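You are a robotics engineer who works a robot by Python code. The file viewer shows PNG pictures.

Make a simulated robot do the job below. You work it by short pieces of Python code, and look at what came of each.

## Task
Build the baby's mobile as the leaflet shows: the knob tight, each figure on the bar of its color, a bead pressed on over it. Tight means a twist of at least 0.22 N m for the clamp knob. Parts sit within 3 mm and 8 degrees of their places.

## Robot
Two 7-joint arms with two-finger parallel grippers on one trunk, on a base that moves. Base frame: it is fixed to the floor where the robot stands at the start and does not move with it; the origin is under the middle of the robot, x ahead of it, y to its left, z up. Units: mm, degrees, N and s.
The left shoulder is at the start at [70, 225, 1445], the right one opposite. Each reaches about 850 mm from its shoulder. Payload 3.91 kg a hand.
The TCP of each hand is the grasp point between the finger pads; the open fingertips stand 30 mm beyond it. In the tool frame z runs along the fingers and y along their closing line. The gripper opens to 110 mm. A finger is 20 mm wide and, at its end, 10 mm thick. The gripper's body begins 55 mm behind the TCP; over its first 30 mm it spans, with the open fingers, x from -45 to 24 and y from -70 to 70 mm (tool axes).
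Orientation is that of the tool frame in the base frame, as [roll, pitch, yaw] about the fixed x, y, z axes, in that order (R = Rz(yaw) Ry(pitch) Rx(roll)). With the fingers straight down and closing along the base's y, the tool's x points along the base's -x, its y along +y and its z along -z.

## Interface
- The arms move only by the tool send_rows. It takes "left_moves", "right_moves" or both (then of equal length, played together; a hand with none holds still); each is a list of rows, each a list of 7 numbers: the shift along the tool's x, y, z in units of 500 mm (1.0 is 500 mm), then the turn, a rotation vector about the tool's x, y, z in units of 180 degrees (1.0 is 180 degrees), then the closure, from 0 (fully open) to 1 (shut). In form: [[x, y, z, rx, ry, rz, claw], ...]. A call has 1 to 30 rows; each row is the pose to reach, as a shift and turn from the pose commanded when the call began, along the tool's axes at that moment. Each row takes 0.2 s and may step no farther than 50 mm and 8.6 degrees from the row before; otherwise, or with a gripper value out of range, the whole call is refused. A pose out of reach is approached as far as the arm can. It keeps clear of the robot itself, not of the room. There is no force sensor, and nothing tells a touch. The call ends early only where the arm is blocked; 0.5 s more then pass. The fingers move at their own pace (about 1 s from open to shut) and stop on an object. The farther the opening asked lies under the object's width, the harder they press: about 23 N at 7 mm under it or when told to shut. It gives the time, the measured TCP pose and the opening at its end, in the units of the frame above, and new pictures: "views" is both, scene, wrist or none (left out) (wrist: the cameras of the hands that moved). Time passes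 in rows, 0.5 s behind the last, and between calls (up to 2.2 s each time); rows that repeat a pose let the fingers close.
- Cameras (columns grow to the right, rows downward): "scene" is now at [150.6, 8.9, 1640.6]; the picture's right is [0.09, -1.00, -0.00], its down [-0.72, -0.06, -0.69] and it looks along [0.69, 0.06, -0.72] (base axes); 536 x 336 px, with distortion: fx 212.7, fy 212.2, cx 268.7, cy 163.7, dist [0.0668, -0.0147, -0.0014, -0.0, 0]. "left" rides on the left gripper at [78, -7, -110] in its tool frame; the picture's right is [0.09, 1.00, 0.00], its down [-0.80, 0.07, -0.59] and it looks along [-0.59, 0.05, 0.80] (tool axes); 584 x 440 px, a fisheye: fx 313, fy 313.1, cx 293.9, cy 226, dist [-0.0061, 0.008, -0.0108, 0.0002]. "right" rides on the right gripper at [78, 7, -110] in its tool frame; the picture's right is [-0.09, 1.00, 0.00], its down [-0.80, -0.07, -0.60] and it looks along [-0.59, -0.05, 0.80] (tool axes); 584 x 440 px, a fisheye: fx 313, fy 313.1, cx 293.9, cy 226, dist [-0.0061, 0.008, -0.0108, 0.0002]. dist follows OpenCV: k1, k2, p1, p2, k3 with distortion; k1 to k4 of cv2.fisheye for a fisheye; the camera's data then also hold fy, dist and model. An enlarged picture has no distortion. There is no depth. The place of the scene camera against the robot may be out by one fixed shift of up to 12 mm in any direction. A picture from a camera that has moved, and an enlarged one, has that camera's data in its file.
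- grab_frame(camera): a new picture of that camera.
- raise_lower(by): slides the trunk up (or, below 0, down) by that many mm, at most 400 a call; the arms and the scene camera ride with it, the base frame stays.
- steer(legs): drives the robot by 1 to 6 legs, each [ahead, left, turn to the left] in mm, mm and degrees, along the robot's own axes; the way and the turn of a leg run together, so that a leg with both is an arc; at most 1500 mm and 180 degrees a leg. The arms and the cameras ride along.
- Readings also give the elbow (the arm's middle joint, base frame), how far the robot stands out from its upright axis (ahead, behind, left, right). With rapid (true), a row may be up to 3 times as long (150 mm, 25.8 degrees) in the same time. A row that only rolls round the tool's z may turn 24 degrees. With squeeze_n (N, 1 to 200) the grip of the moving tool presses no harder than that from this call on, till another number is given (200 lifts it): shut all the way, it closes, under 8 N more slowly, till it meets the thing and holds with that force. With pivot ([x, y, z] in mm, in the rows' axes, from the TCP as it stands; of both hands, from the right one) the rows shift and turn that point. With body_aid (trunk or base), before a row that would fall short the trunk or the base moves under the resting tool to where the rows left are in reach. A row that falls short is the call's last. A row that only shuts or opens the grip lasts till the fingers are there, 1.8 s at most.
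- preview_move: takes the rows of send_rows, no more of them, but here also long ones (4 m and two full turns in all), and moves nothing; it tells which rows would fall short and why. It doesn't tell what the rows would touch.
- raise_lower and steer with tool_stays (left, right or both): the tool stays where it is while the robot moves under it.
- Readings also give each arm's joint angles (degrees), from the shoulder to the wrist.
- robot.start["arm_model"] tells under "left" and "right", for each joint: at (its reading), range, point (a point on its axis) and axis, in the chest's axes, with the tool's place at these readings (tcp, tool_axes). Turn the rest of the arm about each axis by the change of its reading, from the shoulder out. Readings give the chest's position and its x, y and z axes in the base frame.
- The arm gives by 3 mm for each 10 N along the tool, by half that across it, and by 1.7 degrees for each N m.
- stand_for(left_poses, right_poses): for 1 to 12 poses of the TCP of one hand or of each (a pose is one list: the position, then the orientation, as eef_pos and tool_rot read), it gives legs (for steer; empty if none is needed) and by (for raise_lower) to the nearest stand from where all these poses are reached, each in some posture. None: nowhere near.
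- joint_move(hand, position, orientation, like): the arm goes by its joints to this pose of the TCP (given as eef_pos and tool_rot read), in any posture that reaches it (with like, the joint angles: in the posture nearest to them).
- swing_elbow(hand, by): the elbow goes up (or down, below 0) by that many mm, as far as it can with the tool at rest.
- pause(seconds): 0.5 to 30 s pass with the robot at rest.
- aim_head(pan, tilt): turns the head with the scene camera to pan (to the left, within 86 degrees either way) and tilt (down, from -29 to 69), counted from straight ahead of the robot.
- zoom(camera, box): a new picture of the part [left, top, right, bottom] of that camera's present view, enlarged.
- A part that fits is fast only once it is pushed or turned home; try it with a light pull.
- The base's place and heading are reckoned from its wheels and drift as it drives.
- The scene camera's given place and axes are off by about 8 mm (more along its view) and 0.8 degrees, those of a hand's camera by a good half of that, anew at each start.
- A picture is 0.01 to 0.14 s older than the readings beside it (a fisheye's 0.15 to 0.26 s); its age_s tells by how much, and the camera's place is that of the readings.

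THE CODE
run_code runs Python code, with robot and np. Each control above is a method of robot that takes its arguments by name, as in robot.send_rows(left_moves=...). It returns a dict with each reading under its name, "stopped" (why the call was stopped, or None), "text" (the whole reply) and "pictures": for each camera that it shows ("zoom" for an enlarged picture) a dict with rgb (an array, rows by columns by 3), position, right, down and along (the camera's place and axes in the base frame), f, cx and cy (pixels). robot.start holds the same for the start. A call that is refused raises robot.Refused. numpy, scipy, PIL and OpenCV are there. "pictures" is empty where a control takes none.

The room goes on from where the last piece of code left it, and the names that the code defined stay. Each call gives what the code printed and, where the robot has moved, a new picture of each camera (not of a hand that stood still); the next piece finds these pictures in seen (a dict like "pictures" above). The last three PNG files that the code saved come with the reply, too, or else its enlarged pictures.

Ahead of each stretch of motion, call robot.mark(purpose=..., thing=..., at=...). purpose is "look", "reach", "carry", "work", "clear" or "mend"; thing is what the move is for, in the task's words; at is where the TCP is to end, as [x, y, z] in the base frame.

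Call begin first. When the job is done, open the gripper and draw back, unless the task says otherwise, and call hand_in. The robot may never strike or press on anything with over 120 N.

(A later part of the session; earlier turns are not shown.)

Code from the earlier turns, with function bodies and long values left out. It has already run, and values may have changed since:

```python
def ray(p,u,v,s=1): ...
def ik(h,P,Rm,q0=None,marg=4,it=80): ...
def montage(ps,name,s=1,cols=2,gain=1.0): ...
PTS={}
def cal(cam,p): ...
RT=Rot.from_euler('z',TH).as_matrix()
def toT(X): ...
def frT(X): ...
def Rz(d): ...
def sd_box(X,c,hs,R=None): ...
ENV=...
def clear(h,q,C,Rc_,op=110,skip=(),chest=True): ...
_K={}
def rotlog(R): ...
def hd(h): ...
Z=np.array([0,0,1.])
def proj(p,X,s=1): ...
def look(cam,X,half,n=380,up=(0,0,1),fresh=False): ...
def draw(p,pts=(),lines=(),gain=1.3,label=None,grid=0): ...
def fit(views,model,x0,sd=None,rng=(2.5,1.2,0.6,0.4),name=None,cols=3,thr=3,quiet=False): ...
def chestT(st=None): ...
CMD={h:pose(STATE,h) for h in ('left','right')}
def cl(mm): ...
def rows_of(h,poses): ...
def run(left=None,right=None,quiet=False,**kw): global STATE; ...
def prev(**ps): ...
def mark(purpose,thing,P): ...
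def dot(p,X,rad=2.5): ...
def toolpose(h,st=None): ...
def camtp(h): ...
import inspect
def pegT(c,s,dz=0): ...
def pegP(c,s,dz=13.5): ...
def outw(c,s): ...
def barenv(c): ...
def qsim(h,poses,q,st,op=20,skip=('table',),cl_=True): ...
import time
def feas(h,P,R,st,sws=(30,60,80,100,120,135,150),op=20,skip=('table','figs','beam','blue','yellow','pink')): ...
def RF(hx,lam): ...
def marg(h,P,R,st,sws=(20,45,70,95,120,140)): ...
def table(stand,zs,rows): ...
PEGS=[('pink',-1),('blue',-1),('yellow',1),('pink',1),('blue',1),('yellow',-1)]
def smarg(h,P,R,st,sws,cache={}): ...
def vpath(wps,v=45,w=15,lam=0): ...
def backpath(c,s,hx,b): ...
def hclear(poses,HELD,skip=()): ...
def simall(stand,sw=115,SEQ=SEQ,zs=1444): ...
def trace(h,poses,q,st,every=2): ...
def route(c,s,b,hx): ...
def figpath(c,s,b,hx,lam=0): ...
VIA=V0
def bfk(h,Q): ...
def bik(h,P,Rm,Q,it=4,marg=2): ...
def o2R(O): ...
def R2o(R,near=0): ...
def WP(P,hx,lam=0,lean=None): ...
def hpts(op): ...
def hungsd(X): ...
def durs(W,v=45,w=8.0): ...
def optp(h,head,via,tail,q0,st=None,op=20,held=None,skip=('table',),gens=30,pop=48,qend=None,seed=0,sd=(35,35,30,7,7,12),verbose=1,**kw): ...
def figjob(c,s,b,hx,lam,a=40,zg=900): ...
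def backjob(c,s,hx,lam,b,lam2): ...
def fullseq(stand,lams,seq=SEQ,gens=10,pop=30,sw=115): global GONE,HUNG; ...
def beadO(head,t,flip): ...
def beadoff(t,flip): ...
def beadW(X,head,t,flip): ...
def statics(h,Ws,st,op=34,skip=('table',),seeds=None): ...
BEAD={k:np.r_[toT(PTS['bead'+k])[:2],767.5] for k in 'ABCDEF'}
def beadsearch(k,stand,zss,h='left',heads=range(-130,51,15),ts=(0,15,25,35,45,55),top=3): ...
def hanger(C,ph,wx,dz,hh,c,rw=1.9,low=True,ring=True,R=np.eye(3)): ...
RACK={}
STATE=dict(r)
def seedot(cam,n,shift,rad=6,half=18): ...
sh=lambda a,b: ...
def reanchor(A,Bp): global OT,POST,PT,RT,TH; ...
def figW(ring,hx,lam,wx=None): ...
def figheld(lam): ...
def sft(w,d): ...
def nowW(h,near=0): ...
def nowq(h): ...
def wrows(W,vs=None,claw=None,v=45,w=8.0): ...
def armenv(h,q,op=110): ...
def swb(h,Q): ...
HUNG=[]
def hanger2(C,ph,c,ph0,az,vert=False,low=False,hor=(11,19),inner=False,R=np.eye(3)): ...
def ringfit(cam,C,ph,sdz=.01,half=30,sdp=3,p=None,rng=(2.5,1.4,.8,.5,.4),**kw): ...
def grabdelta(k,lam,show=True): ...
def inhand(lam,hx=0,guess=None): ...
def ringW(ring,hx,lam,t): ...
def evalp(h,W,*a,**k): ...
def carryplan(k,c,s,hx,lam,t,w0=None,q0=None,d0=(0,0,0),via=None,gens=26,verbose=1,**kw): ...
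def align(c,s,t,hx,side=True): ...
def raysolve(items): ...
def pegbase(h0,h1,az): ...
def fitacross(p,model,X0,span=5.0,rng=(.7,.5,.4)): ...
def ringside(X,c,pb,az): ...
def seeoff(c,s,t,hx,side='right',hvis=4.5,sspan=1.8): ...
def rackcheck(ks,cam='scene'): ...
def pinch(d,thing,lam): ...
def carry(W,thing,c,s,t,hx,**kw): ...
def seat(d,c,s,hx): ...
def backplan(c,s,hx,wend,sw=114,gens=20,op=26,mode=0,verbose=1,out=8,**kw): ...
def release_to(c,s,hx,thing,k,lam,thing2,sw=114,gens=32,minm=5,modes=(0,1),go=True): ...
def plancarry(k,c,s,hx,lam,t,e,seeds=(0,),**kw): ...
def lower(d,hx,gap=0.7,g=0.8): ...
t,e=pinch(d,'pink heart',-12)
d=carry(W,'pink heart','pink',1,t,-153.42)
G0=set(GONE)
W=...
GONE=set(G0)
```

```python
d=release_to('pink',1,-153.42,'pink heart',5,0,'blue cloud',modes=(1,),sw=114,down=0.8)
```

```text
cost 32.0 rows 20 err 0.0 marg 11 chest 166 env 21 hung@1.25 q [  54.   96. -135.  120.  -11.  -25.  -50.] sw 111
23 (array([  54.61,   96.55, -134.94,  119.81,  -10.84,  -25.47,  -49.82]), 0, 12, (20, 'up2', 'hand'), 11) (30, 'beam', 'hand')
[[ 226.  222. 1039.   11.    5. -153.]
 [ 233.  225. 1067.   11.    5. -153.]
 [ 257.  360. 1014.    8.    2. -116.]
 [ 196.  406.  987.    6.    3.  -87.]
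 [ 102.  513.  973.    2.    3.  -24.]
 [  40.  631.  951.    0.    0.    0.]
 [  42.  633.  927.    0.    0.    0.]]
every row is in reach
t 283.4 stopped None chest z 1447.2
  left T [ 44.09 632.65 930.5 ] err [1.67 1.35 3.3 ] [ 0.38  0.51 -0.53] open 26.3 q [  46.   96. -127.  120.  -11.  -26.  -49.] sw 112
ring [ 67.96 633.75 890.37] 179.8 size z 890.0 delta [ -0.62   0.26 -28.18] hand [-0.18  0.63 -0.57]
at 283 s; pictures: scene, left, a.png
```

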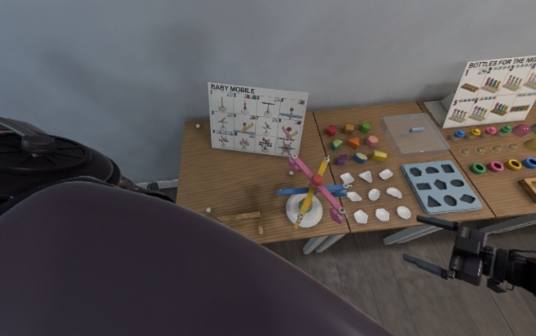

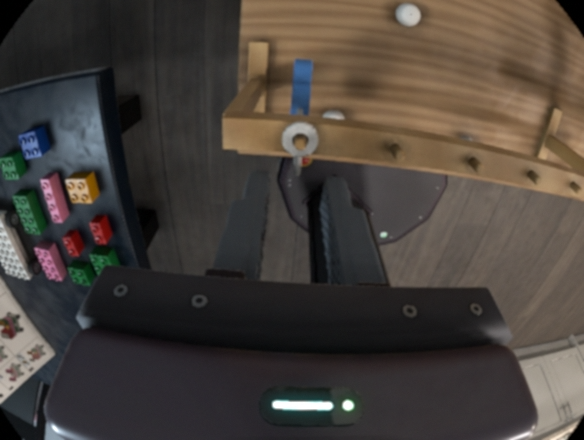

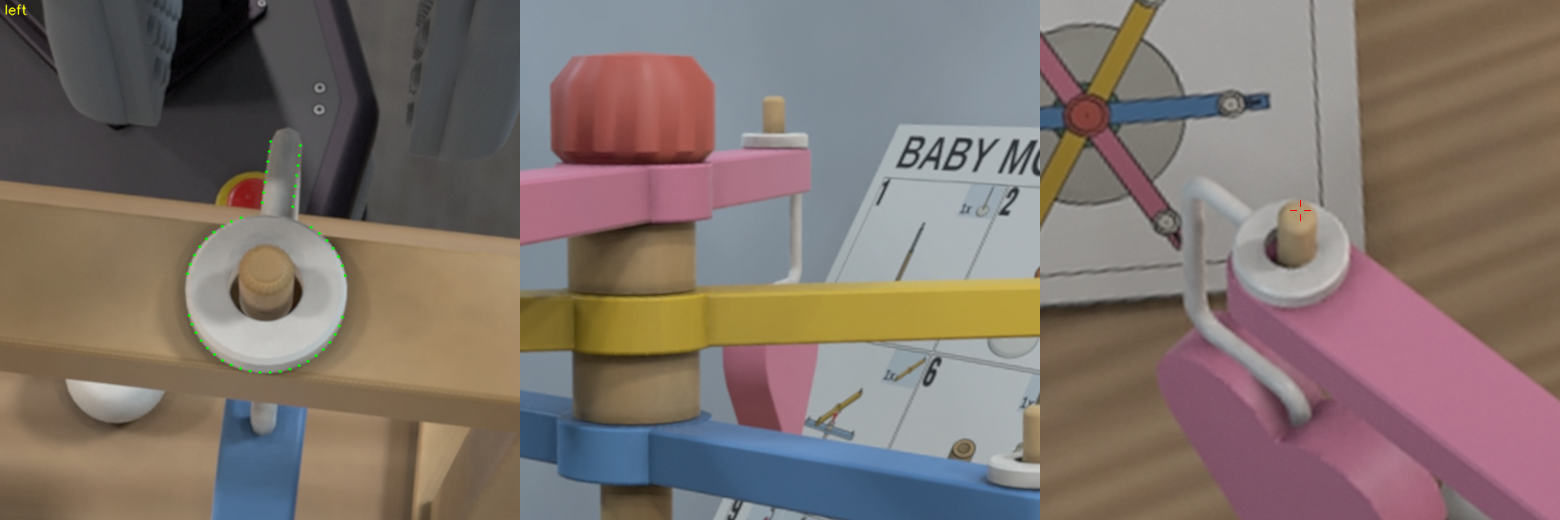

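```python
t,e=pinch(d,'blue cloud',0)
W=plancarry(5,'blue',1,-91.57,0,t,e)
```

```text
t 286.1 stopped None chest z 1447.2
  left T [ 44.08 634.01 901.9 ] err [1.53 2.6  2.88] [ 0.32  0.59 -0.53] open 3.4 q [  44.   89. -128.  115.   -8.  -25.  -47.] sw 116
ring in tool [23.    0.25 10.22] nominal [24.  0. 11.] peg-ring [ 0.18 -0.86  0.  ]
  cost 27.1 rows 14 err 0.0 marg 10 chest 121 env 16 blue@6.0 q [  68.   46. -100.  108.  -69.  -22.  -82.] sw 106
20 (array([  68.38,   46.28, -100.53,  108.22,  -69.09,  -22.11,  -82.18]), 0, 6, (51, 'knob', 'cam'), 11) (24, 'beam', 10)
[[  41.  633.  899.    0.    0.    0.]
 [  41.  632.  916.    0.    0.    0.]
 [  -5.  632.  917.    0.    0.    0.]
 [ -53.  600.  939.   -5.   -2.  -13.]
 [ -32.  553.  988.  -12.   -4.  -32.]
 [  95.  424. 1096.  -10.   -4.  -70.]
 [ 105.  336. 1001.   -0.   -0.  -92.]
 [ 110.  296. 1001.   -0.   -0.  -92.]]
every row is in reach
at 286 s; pictures: scene, left, a.png
```

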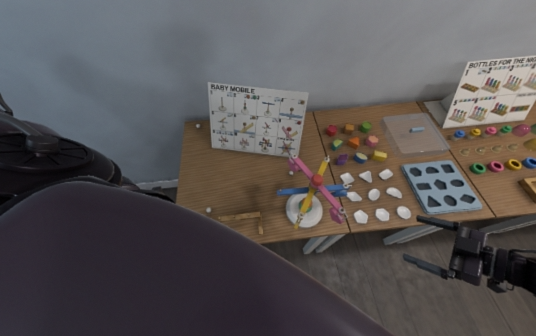

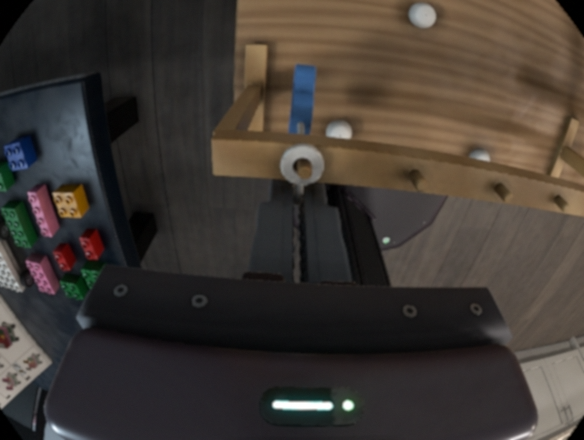

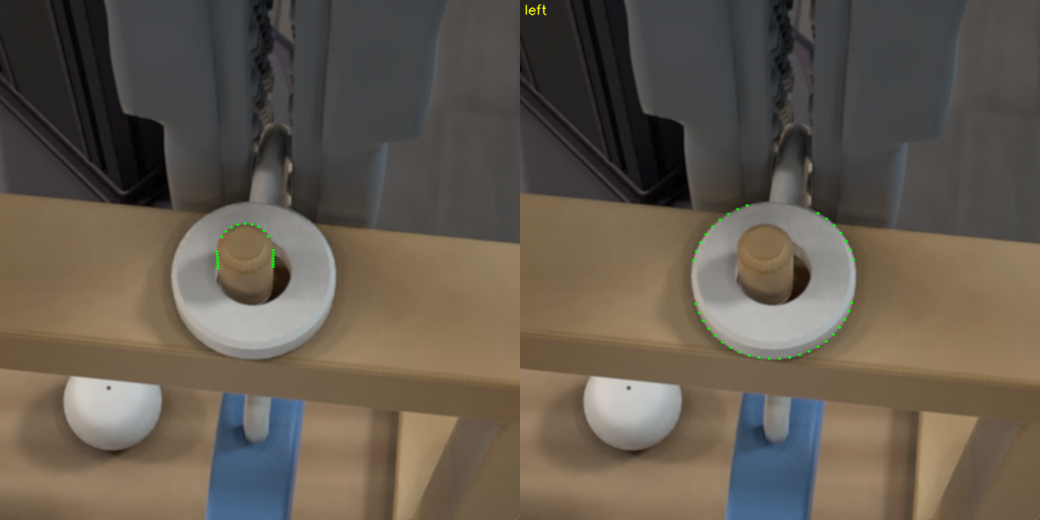

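```python
VIA['blue',1]=[[-10,560,1010],[60,480,1040],[110,390,1020]]
W=plancarry(5,'blue',1,-91.57,0,t,e,seeds=(0,1))
```

```text
cost 26.9 rows 15 err 0.0 marg 11 chest 124 env 16 blue@7.0 q [  69.   46. -101.  108.  -69.  -22.  -82.] sw 107
20 (array([  68.87,   46.21, -101.15,  108.27,  -68.79,  -21.9 ,  -82.03]), 0, 7, (51, 'knob', 'cam'), 11) (34, 'beam', 10)
  cost 26.7 rows 15 err 0.0 marg 11 chest 127 env 16 blue@7.0 q [  70.   46. -103.  108.  -68.  -21.  -82.] sw 108
20 (array([  69.78,   46.06, -102.3 ,  108.36,  -68.22,  -21.51,  -81.74]), 0, 7, (51, 'knob', 'cam'), 13) (35, 'beam', 10)
[[  41.  633.  899.    0.    0.    0.]
 [  41.  632.  916.    0.    0.    0.]
 [  -5.  632.  917.    0.    0.    0.]
 [ -53.  600.  941.   -6.   -0.  -10.]
 [ -30.  561.  991.  -13.   -1.  -28.]
 [  43.  472. 1056.  -15.   -1.  -55.]
 [ 131.  409. 1035.   -3.   -0.  -77.]
 [ 110.  336. 1001.   -0.   -0.  -92.]
 [ 110.  296. 1001.   -0.   -0.  -92.]]
every row is in reach
at 286 s; pictures: scene
```

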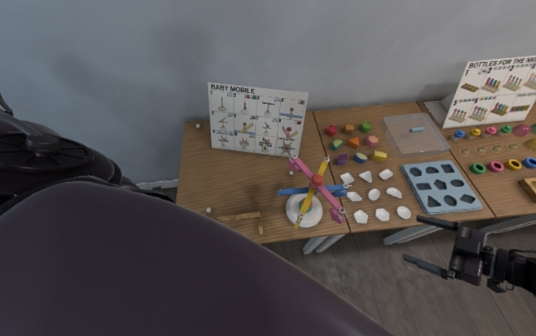

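```python
W[1:3,2]+=0.7
d=carry(W,'blue cloud','blue',1,t,-91.57,side='scene',hvis=3)
X=pegP('blue',1,10); montage([draw(look('right',X,36,n=480),[X]),draw(look('left',X,24,n=480))],'b.png')
```

```text
t 290.9 stopped None chest z 1447.2
  left T [ 110.05  297.56 1001.9 ] err [-0.26  1.18  0.58] [ 0.5   0.33 -0.36] open 3.4 q [ 63.  47. -94. 109. -73. -24. -83.] sw 102
  left ring-peg [ 0.96  3.03 20.57] peg seen off [0.66 2.18 0.78]
  scene ring-peg [ 1.78  2.   21.06] peg seen off [ 3.11 -4.22  1.82]
ring top - peg base [ 1.09  2.17 22.59] res [0.02, 0.02]
at 291 s; pictures: scene, left, a.png, b.png
```

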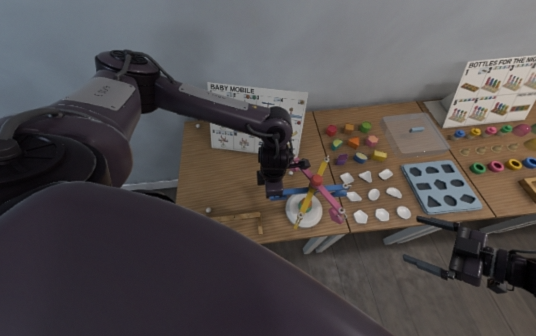

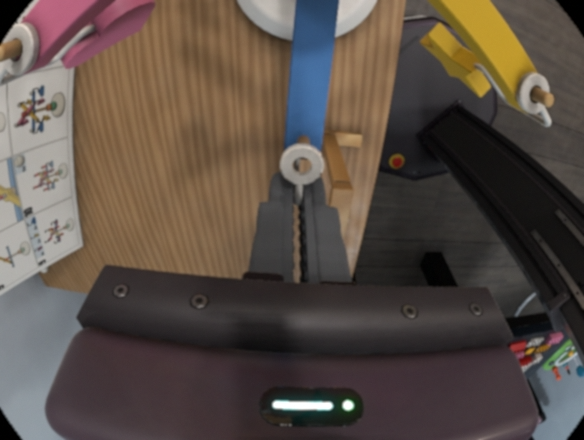

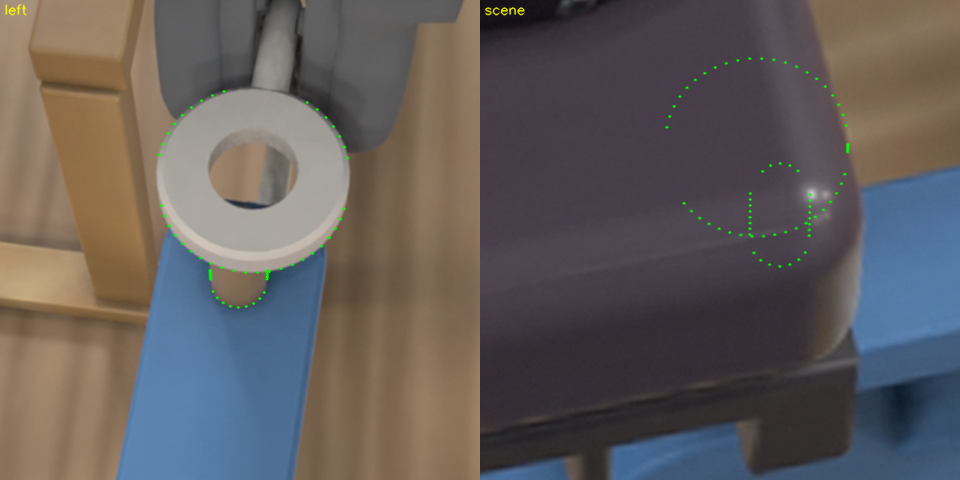

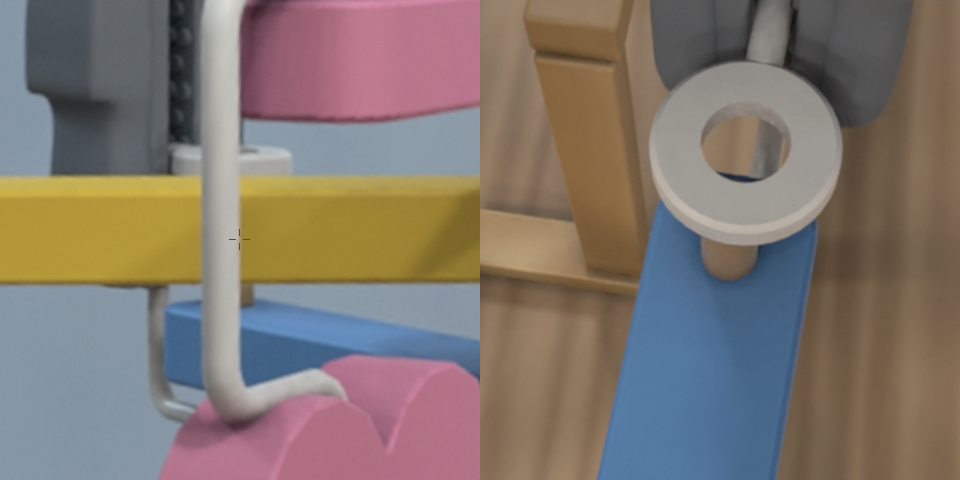

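```python
d=np.array([1.05,2.2,22.6+0.8]); seat(d,'blue',1,-91.57)
```

```text
t 292.4 stopped None chest z 1447.3
  left T [107.95 295.12 983.6 ] err [-0.9  -0.1   1.98] [ 0.5   0.33 -0.36] open 3.4 q [ 62.  46. -95. 106. -70. -26. -86.] sw 102
at 292 s; pictures: scene, left, b.png
```

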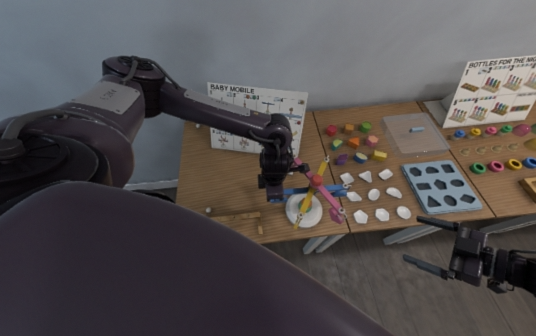

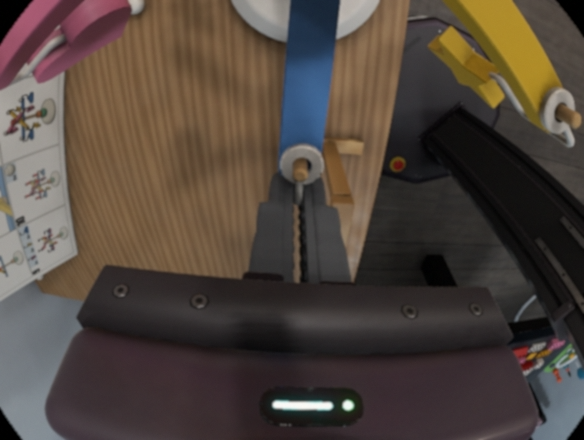

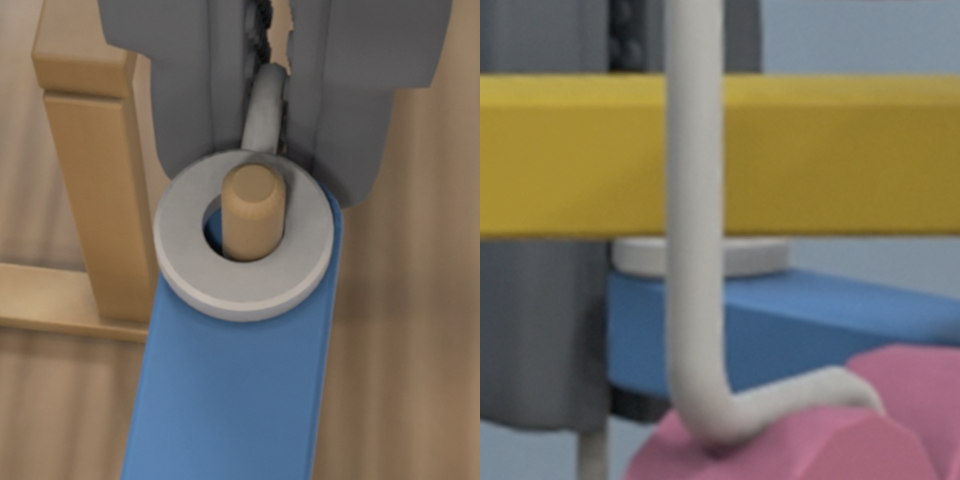

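```python
if ('blue',1) not in HUNG: HUNG.append(('blue',1))
ims=[draw(look('right',frT(BEAD[k]),18,n=480),[frT(np.r_[BEAD[k][:2],760]),frT(np.r_[BEAD[k][:2],775.3])]) for k in 'DEC']+[draw(look('scene',frT(BEAD[k]),18,n=480),[frT(np.r_[BEAD[k][:2],775.3])]) for k in 'FC']+[draw(look('left',frT(BEAD['D']),18,n=480))]
montage(ims,'a.png',cols=3)
montage([draw(look('right',frT([436,385,812]),55,n=800)),draw(look('right',frT([408,290,812]),55,n=800))],'b.png')
```

```text
at 292 s; pictures: a.png, b.png
```

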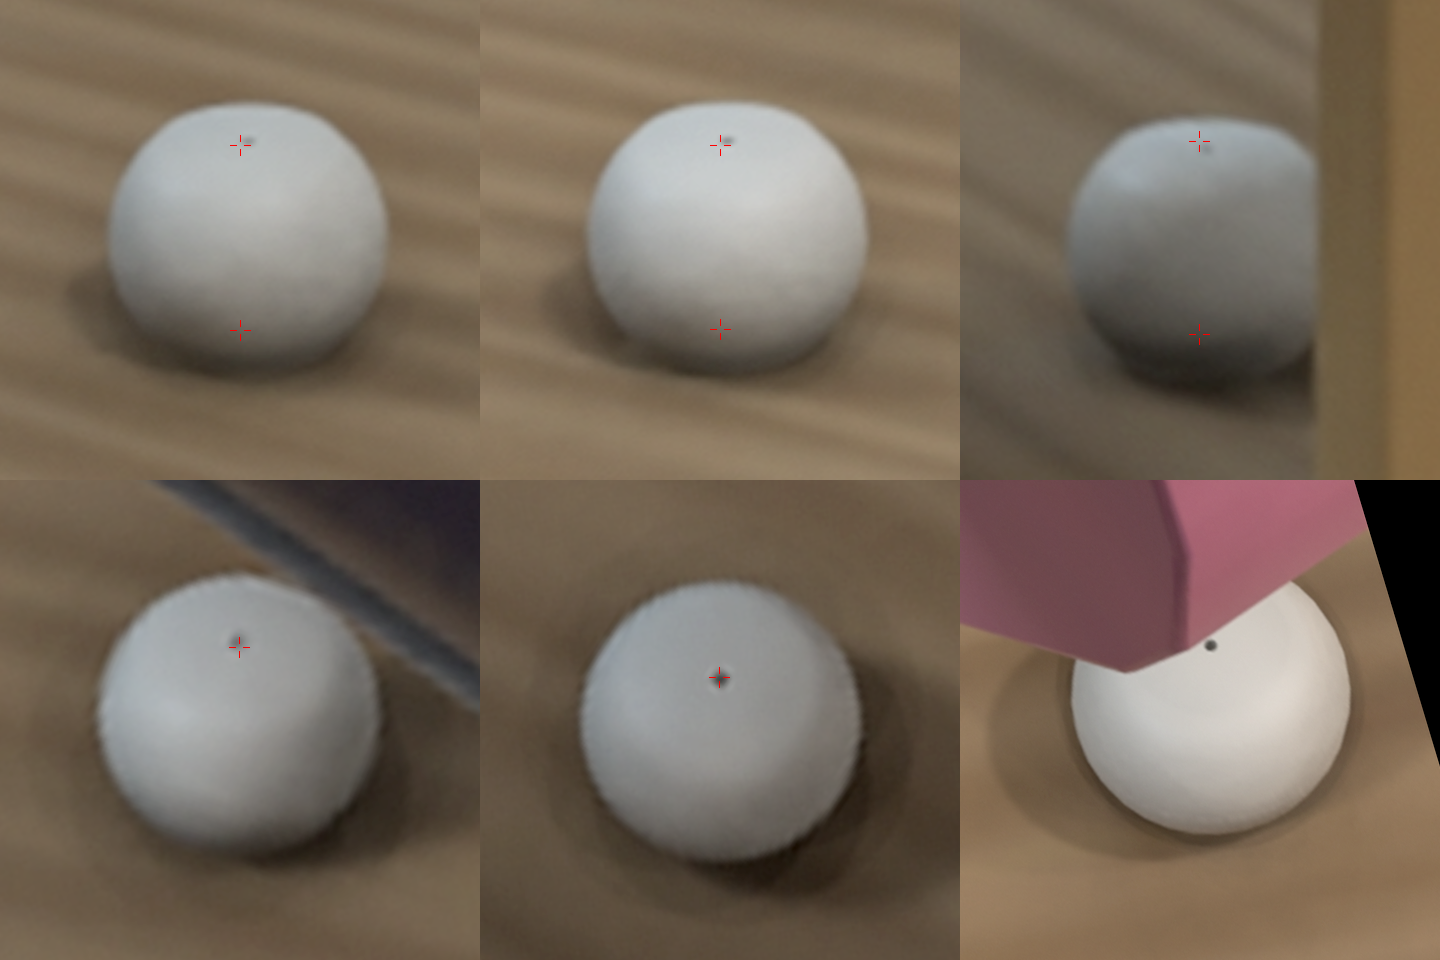

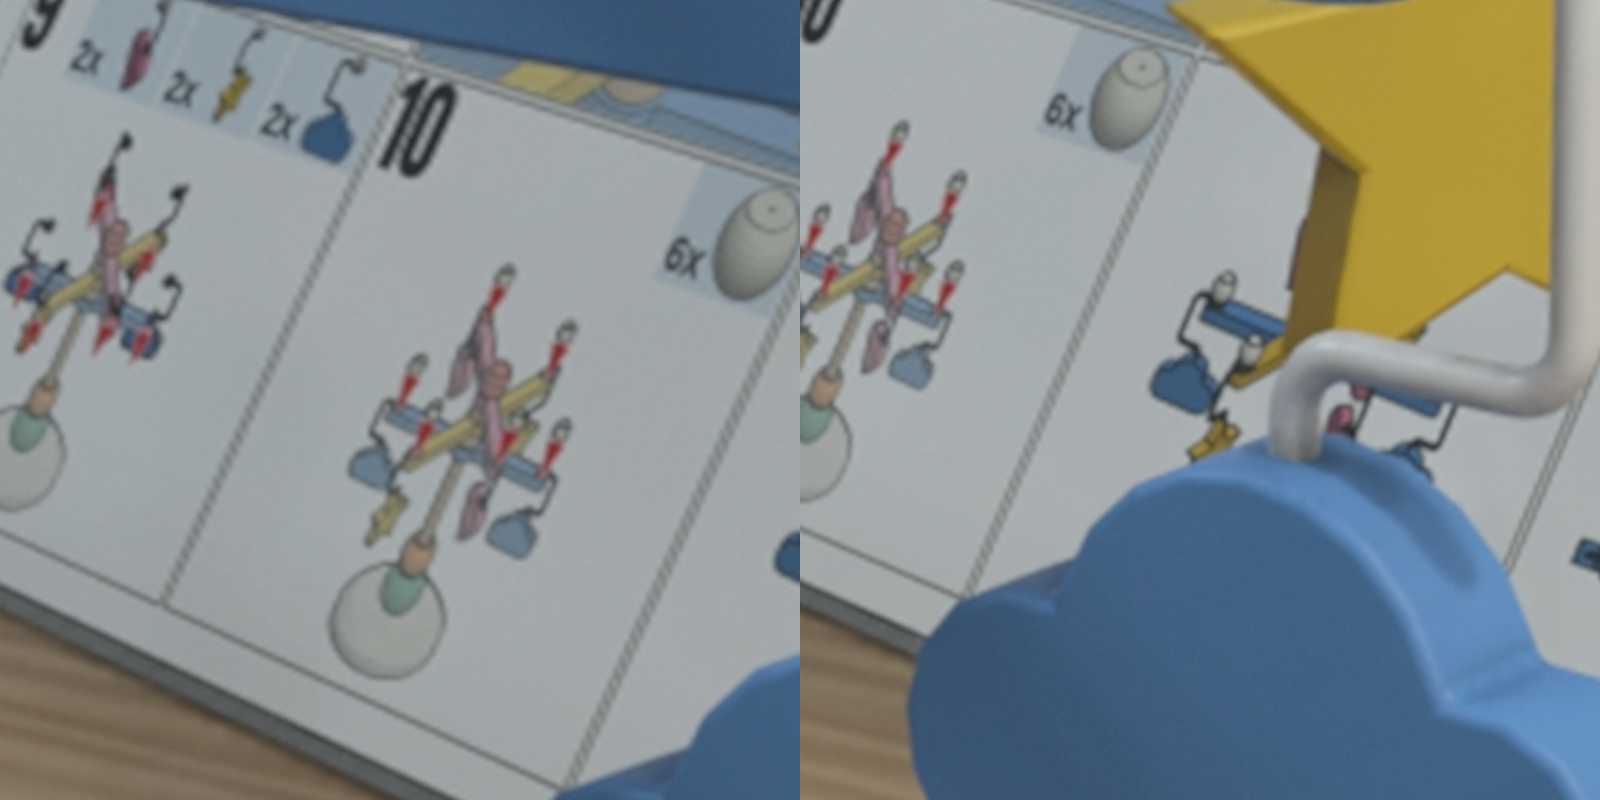

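```python
BEAD={k:np.r_[toT(PTS['bead'+k])[:2],768.0] for k in 'ABCDEF'}
GONE=set(range(6)); ENV['rhand']=armenv('right',nowq('right'))
def stz(zs):
    c=np.array(STATE['chest position'],float); return {'chest position':np.r_[c[:2],zs],'chest axes':STATE['chest axes']}
BEADED=[]
def hungsd(X):
    d=np.full(len(X),999.)
    for c,s in HUNG:
        ph=outw(c,s); R=Rz(ph); P=pegT(c,s)
        d=np.minimum(d,np.minimum(sd_box(X,P-Z*66,[29,7,30],R),sd_box(X,P+hd(ph)*12-Z*18,[11,3,22],R)))
        if (c,s) in BEADED: d=np.minimum(d,np.linalg.norm(X-P-Z*12,axis=1)-10.5)
    return d
ENV['hung']=hungsd
def statics(h,Ws,st,op=34,seeds=None,only=None):
    C,Rc_=chestT(st); rg=_K[h][7]; Ws=np.array(Ws); n=len(Ws)
    S=np.array(seeds if seeds is not None else [[10,25,-10,85,0,-70,0],[30,40,-50,80,-40,-50,0],[60,40,-90,80,-50,-30,0],[90,30,-120,80,-40,0,0],[45,10,-40,40,-40,-40,0],[70,15,-90,50,-50,-20,0],[0,60,-50,110,-20,-40,0],[50,50,-100,90,20,30,0]],float)
    W=np.repeat(Ws,len(S),0); Q=np.tile(S,(n,1)); Rw=o2R(W[:,3:]); Rm=Rc_.T@Rw; P=(W[:,:3]-C)@Rc_
    for k in range(4):
        p,R,pts,axs=bfk(h,Q); x=np.einsum('bji,bj->bi',R,Rm[:,:,0]); Q[:,6]=np.clip((Q[:,6]+np.degrees(np.arctan2(x[:,1],x[:,0]))*np.sign((axs[:,6]*R[:,:,2]).sum(1))+180)%360-180,-170,170)
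        Q,e,p,R,pts=bik(h,P,Rm,Q,it=8)
    mg=np.minimum(Q-rg[:,0],rg[:,1]-Q); mg[:,3]=np.minimum(Q[:,3]-14,rg[3,1]-Q[:,3]+4); mg=mg.min(1); H=hpts(op)[:12]; B=len(W)
    A=np.stack([pts[:,1]*0.4+pts[:,3]*0.6]+[pts[:,3]*(1-u)+pts[:,4]*u for u in (0,.2,.4,.6,.8,1)]+[pts[:,5]],1); ra=np.array([50,50,42,42,42,42,50,48.])
    Hw=np.einsum('bij,kj->bki',Rw,H[:,:3])+W[:,None,:3]; Ac=np.concatenate([A[:,1:],(Hw-C)@Rc_],1)
    dc=(sd_box(Ac.reshape(-1,3),[20,0,-90],[90,100,110]).reshape(B,-1)-50-np.r_[ra[1:],H[:,3]]).min(1)
    Aw=np.concatenate([Hw,A@Rc_.T+C],1); rr=np.r_[H[:,3],ra]; F=Aw.reshape(-1,3); dm=dc.copy(); who=np.array(['chest ']*B)
    for nme,f in ENV.items():
        d=(f(F).reshape(B,-1)-rr).min(1); who[d<dm]=nme; dm=np.minimum(dm,d)
    sc=np.where(e<0.7,np.minimum(mg*1.5,dm),-99); j=sc.reshape(n,-1).argmax(1)+np.arange(n)*len(S)
    return [(sc[k],Q[k],mg[k],dm[k],who[k]) for k in j]
HE=list(range(-130,51,20))
def scan(X,zs,ts=(20,32,45),flips=(False,True),name=''):
    st=stz(zs); cand=[(h_,t_,f) for f in flips for t_ in ts for h_ in HE]; r=statics('left',[beadW(X,*c) for c in cand],st); sc=np.array([x[0] for x in r]).reshape(len(flips)*len(ts),-1)
    print(f'{name:9s}{zs}',' | '.join(''.join(' .' if v<8 else f'{min(int(v/5),9):2d}' for v in row) for row in sc))
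print('headings',HE,'; blocks: unflipped 20,32,45 | flipped 20,32,45 ; digit=score/5')
t0=time.time()
for zs in (1444,1340,1220):
    for p in PEGS: scan(pegT(*p,12),zs,name=f'{p[0]}{p[1]:+d}')
    for k in 'ABCDEF': scan(BEAD[k],zs,name=k)
print(time.time()-t0)
```

```text
headings [-130, -110, -90, -70, -50, -30, -10, 10, 30, 50] ; blocks: unflipped 20,32,45 | flipped 20,32,45 ; digit=score/5
pink-1   1444  9 9 9 7 6 4 2 . . . |  9 9 9 9 9 5 2 . . . |  6 7 7 8 9 5 1 . . . |  9 9 9 8 6 4 2 . . . |  8 8 9 9 9 5 2 . . . |  4 7 7 8 9 5 1 . . .
blue-1   1444  3 3 3 3 3 3 5 5 4 3 |  . 2 . 2 . 2 4 5 3 . |  . . . . . . . 2 1 . |  3 4 3 4 3 3 5 5 4 3 |  . 2 . 2 . 2 4 5 3 . |  . . . . . . . 2 1 .
yellow+1 1444  7 6 6 6 6 7 6 5 4 3 |  8 5 4 4 3 3 4 4 3 2 |  5 4 2 . 2 2 . . 2 2 |  7 6 6 6 5 5 5 5 4 3 |  8 5 4 4 2 2 3 4 3 2 |  5 5 2 . . . . . 2 2
pink+1   1444  8 9 9 9 8 7 5 4 2 1 |  9 9 9 9 9 9 7 4 . . |  9 9 9 9 8 7 7 3 . . |  8 9 9 9 8 7 6 4 2 1 |  9 9 9 9 9 8 7 4 . . |  9 9 9 9 8 7 6 3 . .
blue+1   1444  9 9 9 8 8 8 7 5 3 2 |  9 9 9 7 7 8 8 4 1 . |  9 9 9 7 7 5 4 2 . . |  9 9 9 8 8 8 7 5 3 2 |  9 9 9 7 7 8 8 4 1 . |  8 9 9 7 7 4 4 2 . .
yellow-1 1444  6 8 7 7 5 6 4 2 . . |  7 8 6 5 6 6 3 . . . |  8 8 6 6 2 3 1 . . . |  6 8 7 7 6 6 4 2 1 . |  7 8 6 5 6 6 3 . . . |  8 8 6 6 2 3 1 . . .
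A        1444  . . . . . . . . . . |  . . . . . 3 4 4 3 . |  . . . . 3 7 7 7 7 3 |  . . . . . . 3 3 . . |  . . . . . 3 4 4 3 . |  . . . . 3 7 7 7 7 3
B        1444  . . . . . . . . . . |  . . . . . 1 3 3 2 . |  . . . . . 5 6 6 6 3 |  . . . . . . 2 2 . . |  . . . . . 1 4 4 2 . |  . . . . . 5 6 6 6 3
C        1444  6 4 . . . . . . . . |  8 5 1 . . . . . . . |  5 6 3 . . . . . . . |  5 4 . . . . . . . . |  6 5 1 . . . . . . . |  7 7 3 . . . . . . .
D        1444  . . . . . . . . . . |  . . 2 1 . . . . . . |  . . . 5 3 . . . . . |  . . . . . . . . . . |  . . 2 1 . . . . . . |  . . . . . . . . . .
E        1444  . . . . . . . . . . |  . . . . . . . . . . |  . . . . . . . . . . |  . . . . . . . . . . |  . . . . . . . . . . |  . . . . . . . . . .
F        1444  . . . . . . . . . . |  . . . . . . . . . . |  . . . . . . . . . . |  . . . . . . . . . . |  . . . . . . . . . . |  . . . . . . . . . .
pink-1   1340  8 8 7 4 1 . . . . . |  9 8 7 3 4 . . . . . |  6 7 6 6 6 1 . . . . |  8 8 7 5 2 . . . . . |  8 8 7 6 4 1 . . . . |  4 7 6 6 6 1 . . . .
blue-1   1340  3 3 3 3 3 3 3 1 . . |  . 2 . 2 . 2 3 . . . |  . . . . . . . . . . |  3 4 3 4 3 3 3 1 . . |  . 2 . 2 . 2 3 . . . |  . . . . . . . . . .
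yellow+1 1340  7 6 6 6 6 4 3 2 . . |  8 5 4 4 3 3 4 1 . . |  5 4 2 . 2 2 . . . . |  7 6 6 6 5 5 3 1 . . |  8 5 4 4 2 2 3 1 . . |  5 5 2 . . . . . . .
pink+1   1340  8 8 8 8 7 2 . . . . |  8 9 9 8 7 5 3 . . . |  9 9 9 7 6 6 4 . . . |  8 8 8 8 7 5 2 . . . |  8 9 9 8 7 5 3 . . . |  9 9 9 7 6 6 4 . . .
blue+1   1340  7 6 5 4 4 4 2 . . . |  8 6 4 3 3 3 3 . . . |  9 7 4 2 2 3 3 . . . |  7 6 5 4 4 4 2 1 . . |  8 6 4 3 3 3 3 . . . |  9 7 4 2 2 3 3 . . .
yellow-1 1340  6 4 4 3 1 . . . . . |  5 3 2 2 2 2 . . . . |  6 3 1 . . . . . . . |  6 4 4 3 3 1 . . . . |  5 3 2 2 2 2 . . . . |  6 3 1 . . . . . . .
A        1340  . . . . . . . . . . |  . . . . . 3 4 4 3 . |  . . . . 3 5 3 3 3 2 |  . . . . . . 3 3 . . |  . . . . . 3 4 4 3 . |  . . . . 3 5 3 4 3 2
B        1340  . . . . . . . . . . |  . . . . . 1 3 3 2 . |  . . . . . 4 1 . 5 3 |  . . . . . . 2 2 . . |  . . . . . 1 4 4 2 . |  . . . . . 4 1 . 6 3
C        1340  6 4 . . . . . . . . |  8 5 1 . . . . . . . |  5 6 3 . . . . . . . |  4 4 . . . . . . . . |  2 5 1 . . . . . . . |  . 7 3 . . . . . . .
D        1340  6 5 1 . . . . . . . |  6 9 6 1 . . . . . . |  . 5 5 5 3 . . . . . |  6 5 1 . . . . . . . |  6 6 5 1 . . . . . . |  . 6 4 . . . . . . .
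E        1340  . 3 3 . . . . . . . |  . 5 3 . . . . . . . |  . 3 5 . . . . . . . |  . 3 3 . . . . . . . |  . 5 3 . . . . . . . |  . 3 7 . . . . . . .
F        1340  . . . . . . . . . . |  . . . . . . . . . . |  . . . . . . . . . . |  . . . . . . . . . . |  . . . . . . . . . . |  . . . . . . . . . .
pink-1   1220  5 5 4 2 . . . . . . |  9 7 6 1 . . . . . . |  6 5 4 . 1 . . . . . |  5 5 4 2 . . . . . . |  8 7 6 4 . . . . . . |  4 5 4 3 1 . . . . .
blue-1   1220  3 3 3 3 2 . . . . . |  . 2 . 2 . 1 . . . . |  . . . . . . . . . . |  3 4 3 4 3 1 . . . . |  . 2 . 2 . 1 . . . . |  . . . . . . . . . .
yellow+1 1220  5 6 6 5 4 . . . . . |  8 5 4 4 3 2 . . . . |  5 4 2 . 2 2 . . . . |  5 6 6 5 4 2 . . . . |  8 5 4 4 2 2 . . . . |  5 5 2 . . . . . . .
pink+1   1220  4 5 5 4 3 . . . . . |  6 8 8 7 4 . . . . . |  9 9 7 4 3 . . . . . |  4 5 5 4 3 1 . . . . |  6 8 8 7 4 1 . . . . |  9 9 7 4 3 . 1 . . .
blue+1   1220  5 4 3 2 . . . . . . |  6 4 1 . . . . . . . |  7 4 . . . . . . . . |  5 4 3 2 2 . 1 . . . |  6 4 1 . . . 1 . . . |  7 4 . . . . . . . .
yellow-1 1220  4 3 2 . . . . . . . |  3 1 . . . . . . . . |  3 . . . . . . . . . |  4 3 2 2 1 . . . . . |  3 1 . . . . . . . . |  3 . . . . . . . . .
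A        1220  . . . . . . . . . . |  . . . . . 3 . . . . |  . . . . 3 . . . . . |  . . . . . . 2 2 . . |  . . . . . 3 3 . . . |  . . . . 3 . 2 . . .
B        1220  . . . . . . . . . . |  . . . . . 1 2 . 2 . |  . . . . . . . . . 1 |  . . . . . . 2 2 . . |  . . . . . 1 2 . 2 . |  . . . . . . . 2 3 3
C        1220  6 4 . . . . . . . . |  8 5 1 . . . . . . . |  5 6 3 . . . . . . . |  3 4 . . . . . . . . |  2 5 1 . . . . . . . |  . 7 3 . . . . . . .
D        1220  8 5 1 . . . . . . . |  7 9 6 1 . . . . . . |  3 5 5 5 3 . . . . . |  7 5 1 . . . . . . . |  6 6 5 1 . . . . . . |  5 6 4 . . . . . . .
E        1220  4 6 3 . . . . . . . |  2 5 3 . . . . . . . |  . 3 5 . . . . . . . |  4 6 3 . . . . . . . |  2 5 3 . . . . . . . |  . 3 7 . . . . . . .
F        1220  . . . . . . . . . . |  . . . . . . 2 2 . . |  . . . . . . 5 . . . |  . . . . . . . . . . |  . . . . . . 2 2 . . |  . . . . . . 5 . . .
12.631214380264282
at 292 s; pictures: none, as the robot has not moved
```

```python
def beadout(C,c,Rb=10.5,hh=7.9,angs=None,U=Z):
    w=(C-c)/np.linalg.norm(C-c); rt=np.cross(w,U); rt/=np.linalg.norm(rt); up=np.cross(rt,w); a=np.radians(np.arange(0,360,7.5) if angs is None else angs); D=np.linalg.norm(C-c); s=Rb/D
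    n=(np.cos(a)[:,None]*rt+np.sin(a)[:,None]*up)*np.sqrt(1-s*s)-w*s; T=-np.sin(a)[:,None]*rt+np.cos(a)[:,None]*up
    nz=n@U; nh=n-nz[:,None]*U; z=np.clip(nz*Rb,-hh,hh); P=nh/np.linalg.norm(nh,axis=1)[:,None]*np.sqrt(Rb**2-z**2)[:,None]+z[:,None]*U
    return C+P,T
ims=[]
for cam,k in (('right','D'),('right','E'),('scene','F'),('scene','C')):
    X=frT(BEAD[k]); p=look(cam,X,16,n=480); c=cal(cam,p)['position']; w=(X-c)/np.linalg.norm(X-c); u=np.cross(w,Z); u/=np.linalg.norm(u); v=np.cross(w,u)
    x=fit([p],lambda x,c_,j:beadout(X+x[0]*u+x[1]*v,c_,x[2],x[3]),[0,0,10.5,7.9],sd=[3,3,1,1],rng=(1.6,1,.6,.4),quiet=True); ims.append(fit.ims[0])
    Xc=X+x[0]*u+x[1]*v; uu,vv,s=dot(p,Xc+Z*8,3); r_=ray(cal(cam,p),uu,vv); zs=np.linspace(5,11,601); e=[np.linalg.norm(proj(cal(cam,p),Xc+Z*z)-[uu,vv]) for z in zs]
    print(cam,k,x,'dot above centre',zs[np.argmin(e)],round(min(e),1))
montage(ims,'a.png',cols=4)
```

```text
right D [ 0.6   0.31 10.4   8.04] dot above centre 7.83 0.2
right E [ 0.53  0.16 10.42  7.92] dot above centre 7.9 0.4
scene F [-0.06 -0.08 10.39  7.9 ] dot above centre 7.8100000000000005 1.7
scene C [ 0.08  0.34 10.42  7.9 ] dot above centre 7.859999999999999 0.6
at 292 s; pictures: a.png
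```

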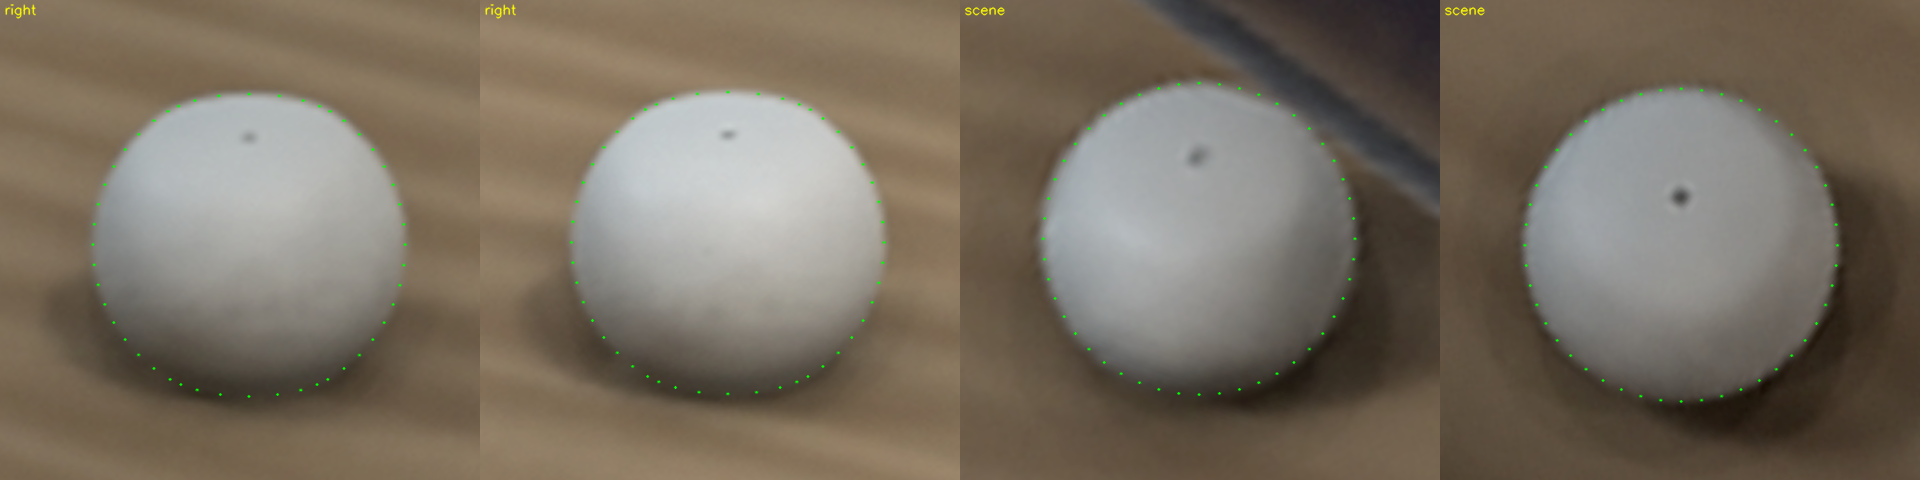

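```python
RBEAD,HBEAD=10.42,7.9
def beadheld(t,flip=False): return np.array([np.r_[beadoff(t,flip),10.5]])
def tz(w): return o2R(w[3:])[:,2]
def bestpath(head,vias,tail,q0,op,held=None,st=None,gens=24,wraps=(0,360,-360),verbose=0,**kw):
    "tries the turn directions; vias: positions only"
    out=[]
    for k in wraps:
        tl=[np.r_[w[:5],w[5]+k] for w in tail]
        if abs(tl[0][5]-head[-1][5])>300: continue
        pts=np.array(vias,float); L=np.r_[0,np.cumsum(np.linalg.norm(np.diff(np.r_[[head[-1][:3]],pts,[tl[0][:3]]],axis=0),axis=1))]; L=(L/L[-1])[1:-1]
        V=[np.r_[p,head[-1][3:]*(1-l)+tl[0][3:]*l] for p,l in zip(pts,L)]
        c,_=evalp('left',np.array([list(head)+V+tl]),q0,st,op,held,(len(head)-1,len(head)+len(V))); out.append((c[0],V,tl,k))
    out.sort(key=lambda x:x[0]); res=[]
    for c,V,tl,k in out:
        if c>out[0][0]*3+150: continue
        print('  wrap',k,end=''); W,q,c=optp('left',head,V,tl,q0,st,op=op,held=held,gens=gens,pop=40,sd=(25,25,22,7,7,10),want=32,mwant=15,verbose=1+verbose,**kw); res.append((c,W,q))
    res.sort(key=lambda x:x[0]); return res[0][1],res[0][2]
def reachtail(k,head,t,back=15):
    wG=beadW(BEAD[k],head,t,False); d=-tz(wG); d=d+Z*0.5; d/=np.linalg.norm(d); return [sft(wG,d*(back+28)),sft(wG,d*back)],wG
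def placetail(c,s,head,t,off=None,h=6):
    O=beadO(head,t,False); w=np.r_[pegT(c,s,14+h+HBEAD)-o2R(O)@(beadoff(t,False) if off is None else off),O]; return [sft(w,Z*22-hd(head)*8),w]
w0=nowW('left',-91); U=sft(w0,hd(outw('blue',1))*8+Z*28)
tl,wG=reachtail('A',-15,38)
WA,qA=bestpath([w0,U],[[60,370,1020],[-20,440,960],[-35,470,880]],tl,nowq('left'),35); print(np.round(WA))
wG[5]=WA[-1][5]
for head in (-60,-90,-115):
    print(head); W2,q2=bestpath([wG,sft(wG,-tz(wG)*25+Z*10)],[[-20,450,920],[0,370,1020],[20,300,1070]],placetail('yellow',-1,head,38),qA,21,beadheld(38),gens=12)
```

```text
wrap -360  cost 70.7 rows 16 err 21.2 marg 2 chest 47 env 21 hung@1.25 q [  43.   21. -145.   89.  -28.  -81. -169.] sw 138
  wrap 0  cost 41.1 rows 34 err 0.0 marg 11 chest 68 env 26 hung@1.25 q [  0.  41. -99.  83.  62. -48.  77.] sw 83
[[ 109.  295.  982.    0.    0.  -92.]
 [ 109.  303. 1010.    0.    0.  -92.]
 [  21.  388.  957.    7.   -5.  -29.]
 [ -12.  424.  906.   15.   -7.   43.]
 [ -16.  436.  883.   26.   -9.  110.]
 [   8.  469.  830.   37.  -10.  165.]
 [  20.  466.  804.   37.  -10.  165.]]
-60
  wrap 0  cost 24.8 rows 11 err 0.4 marg 13 chest 8 env 27 yellow@4.75 q [  37.   51. -100.  130.   21.  -66.   60.] sw 84
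-90
  wrap 0  cost 21.1 rows 12 err 0.0 marg 12 chest 49 env 27 yellow@5.0 q [ 41.  62. -89. 129. -17. -38.  64.] sw 89
-115
  wrap 0  cost 24.0 rows 16 err 0.0 marg 16 chest 79 env 27 yellow@4.75 q [ 46.  62. -84. 123. -34. -16.  53.] sw 90
at 292 s; pictures: none, as the robot has not moved
```

```python
_o=inspect.getsource(optp).replace("S=np.tile(sd,len(via)).astype(float)","S=(np.tile(sd,len(via)) if len(sd)==6 else np.array(sd)).astype(float)"); exec(_o)
tl,wG=reachtail('A',-15,38); U[3:5]=w0[3:5]
V=[np.r_[55,385,985,U[3:5],10],np.r_[0,445,945,U[3:5],125],np.r_[-12,468,875,22,-6,150]]
WA,qA,c=optp('left',[w0,U],V,tl,nowq('left'),op=35,gens=30,pop=40,sd=[25,25,22,0,0,10]*2+[20,20,20,5,5,8],want=32,mwant=15); print(np.round(WA))
pl=wrows(WA,{0:22,len(WA)-2:16},{0:cl(26),2:cl(35)}); print(len(pl),qsim('left',pl[3:-2],qsim('left',pl[:3],nowq('left'),None,cl_=False)[0],None,op=35,skip=())); prev(left=pl[:30])
```

```text
cost 28.0 rows 20 err 0.0 marg 11 chest 84 env 32 hung@1.25 q [   4.   40. -105.   83.   63.  -50.   80.] sw 87
[[ 109.  295.  982.    0.    0.  -92.]
 [ 109.  303. 1010.    0.    0.  -92.]
 [   5.  399.  939.    0.    0.   10.]
 [ -17.  449.  869.    0.    0.  127.]
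 [   1.  461.  842.   24.   -9.  156.]
 [   8.  469.  830.   37.  -10.  165.]
 [  20.  466.  804.   37.  -10.  165.]]
37 (array([   3.9 ,   41.26, -105.55,   86.2 ,   66.44,  -50.97,   76.2 ]), 0, 12, (19, 'hung', 'hand'), 11)
left hand would fall short: row 20, 21, 22, 23, 24, 25, 26, 27, 28, 29, 30 (row 20: joint 3, 7 at its end (1 is at the shoulder); short by 3.0 mm and 77.0 degrees; another posture of the arm reaches the last pose; with body_aid the robot looks for a place from which the rows are in reach)
at 292 s; pictures: scene
```

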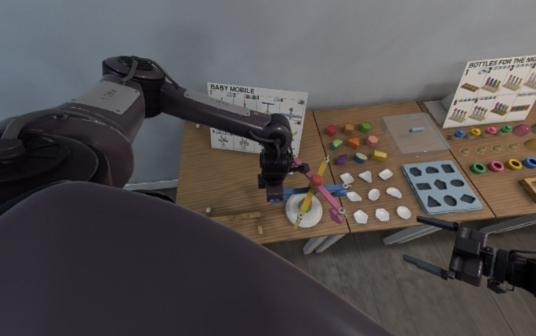

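```python
rw=np.array(rows_of('left',pl[:30])); print(np.round(rw[16:23],3))
```

```text
[[-0.25  0.24  0.15  0.    0.   -0.88  0.68]
 [-0.26  0.24  0.17  0.    0.   -0.94  0.68]
 [-0.27  0.24  0.18  0.    0.   -1.    0.68]
 [-0.28  0.25  0.19  0.    0.    0.94  0.68]
 [-0.29  0.25  0.2   0.    0.    0.88  0.68]
 [-0.3   0.26  0.22  0.    0.    0.82  0.68]
 [-0.3   0.26  0.23  0.01 -0.01  0.78  0.68]]
at 292 s; pictures: none, as the robot has not moved
```

```python
def wrows(W,vs=None,claw=None,v=45,w=8.0):
    W=np.array(W,float); sp=np.full(len(W)-1,float(v))
    for k,x in (vs or {}).items(): sp[k]=x
    d=np.maximum(durs(W,sp,w),0.3); T=np.r_[0,np.cumsum(d)]; N=int(np.ceil(T[-1]+1)); ks=np.linspace(-.5,.5,9)
    at=lambda t:np.array([np.interp(np.clip(t+ks,0,T[-1]),T,W[:,j]).mean() for j in range(6)])
    def ok(a,b):
        R=o2R(np.array([a[3:],b[3:]])); r=np.degrees(rotlog(R[0].T@R[1])); an=np.linalg.norm(r)
        return (an<8.5 or (np.linalg.norm(r[:2])<0.005 and an<23.5)) and np.linalg.norm(a[:3]-b[:3])<49.5
    t=-.5; tt=[]; step=(T[-1]+1)/N
    while t<T[-1]+.5-1e-6:
        s=min(step,T[-1]+.5-t)
        while not ok(at(t),at(t+s)): s*=0.93
        t+=s; tt.append(t)
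    if len(tt)>1 and tt[-1]-tt[-2]<0.3*step and ok(at(tt[-3]) if len(tt)>2 else W[0],W[-1]): del tt[-2]
    X=np.array([at(t) for t in tt]); X[-1]=W[-1]; R=o2R(X[:,3:]); sg=np.clip(np.searchsorted(T,np.clip(tt,1e-6,None))-1,0,len(W)-2)
    return [(frT(x[:3]),RT@R_,claw if not isinstance(claw,dict) else claw[max(k for k in claw if k<=i)]) for x,R_,i in zip(X,R,sg)]
def pv(pl,h='left'):
    if len(pl)>30: pl=[pl[int(round(i))] for i in np.linspace(0,len(pl)-1,30)]
    rw=np.array(rows_of(h,pl)); pr_=np.zeros(3)
    for r_ in rw:
        n=np.linalg.norm(r_[3:6]); alt=r_[3:6]*(1-2/max(n,1e-9))
        if n>0.3 and np.linalg.norm(alt-pr_)<np.linalg.norm(r_[3:6]-pr_): r_[3:6]=alt
        pr_=r_[3:6].copy()
    txt=robot.preview_move(**{h+'_moves':rw.tolist()})['text']; print(txt); return 'every row' in txt
def check(pl,op,skipn=(3,2),held=None,st=None):
    q=qsim('left',pl[:skipn[0]],nowq('left'),st,cl_=False)[0]; C,Rc_=chestT(st); rg=_K['left'][7]; mm=99; em=0; wc=(999,)
    for k,(P,R,c) in enumerate(pl[skipn[0]:]):
        q,e=ik('left',(toT(P)-C)@Rc_,Rc_.T@RT.T@R,q,marg=2,it=25); em=max(em,e); mm=min(mm,np.min(np.minimum(q-rg[:,0],rg[:,1]-q)))
        if k<len(pl)-skipn[0]-skipn[1]: wc=min(wc,clear('left',q,C,Rc_,op,())[0]+(k+skipn[0],))
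    print('rows',len(pl),'err',round(em,1),'margin',round(mm),'clear',wc,'q',np.round(q)); return em<1 and mm>3 and wc[0]>12
pl=wrows(WA,{0:22,len(WA)-2:16},{0:cl(26),2:cl(35)}); print(check(pl,35),pv(pl))
```

```text
rows 24 err 0.3 margin 15 clear (31, 'beam', 'hand', 5) q [   4.   40. -105.   83.   63.  -50.   80.]
every row is in reach
True True
at 292 s; pictures: scene
```

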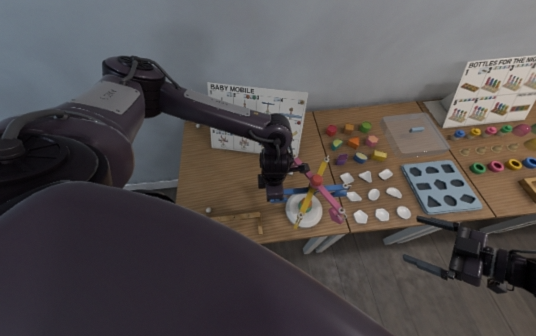

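```python
mark('clear','blue cloud',pl[2][0]); run(left=[(*CMD['left'],cl(26))],quiet=True); mark('reach','white bead',frT(wG[:3])); r=run(left=pl)
def beadfit(cam,X,sdz=None,half=20,angs=None,span=5,p=None):
    "X: guess of the centre (base frame); gives the centre with its range from the size, and the ray"
    p=p or look(cam,X,half,n=480); m=lambda Y,c:beadout(Y,c,RBEAD,HBEAD,angs); Y,w=fitacross(p,m,X,span=span,rng=(1.0,.6,.4))
    Y2=fit([p],lambda x,c,k:m(x,c),Y,sd=[8,8,8],rng=(.7,.5,.4),quiet=True); beadfit.p=p; return Y2,w
def beaddelta(k,head,t):
    P,R=camtp('left'); Pa,_=toolpose('left'); Y,w=beadfit('left',frT(BEAD[k])); ims=list(fit.ims); zc=767.9+(P[2]-Pa[2])
    Yz=Y+w*(zc-Y[2])/w[2]; Ym=0.6*Y+0.4*Yz; print('bead by size',toT(Y),'by height',toT(Yz),'known',BEAD[k])
    d=beadW(toT(Ym),head,t,False)[:3]-toT(P); print('delta',d,'in tool',R.T@(Ym-P),'hand',R2o(RT.T@toolpose('left')[1])); return d,ims
d,ims=beaddelta('A',-15,38)
montage(ims+[draw(look('right',frT(BEAD['A']),40,n=480)),draw(look('scene',pegP('blue',1),40,n=480),[pegP('blue',1)])],'a.png',cols=3)
```

```text
Traceback (most recent call last):
  File "code206", line 1, in <module>
    mark('clear','blue cloud',pl[2][0]); run(left=[(*CMD['left'],cl(26))],quiet=True); mark('reach','white bead',frT(wG[:3])); r=run(left=pl)
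                                                                                                                                 ~~~^^^^^^^^^
  File "code27", line 46, in run
    r=robot.send_rows(**{h+'_moves':rows_of(h,p[i:j]) for h,p in ps.items()},**kw); STATE=dict(r); RAW.clear()
Refused: row 3 steps farther than a row can; nothing moved
at 293 s; pictures: scene, left
```

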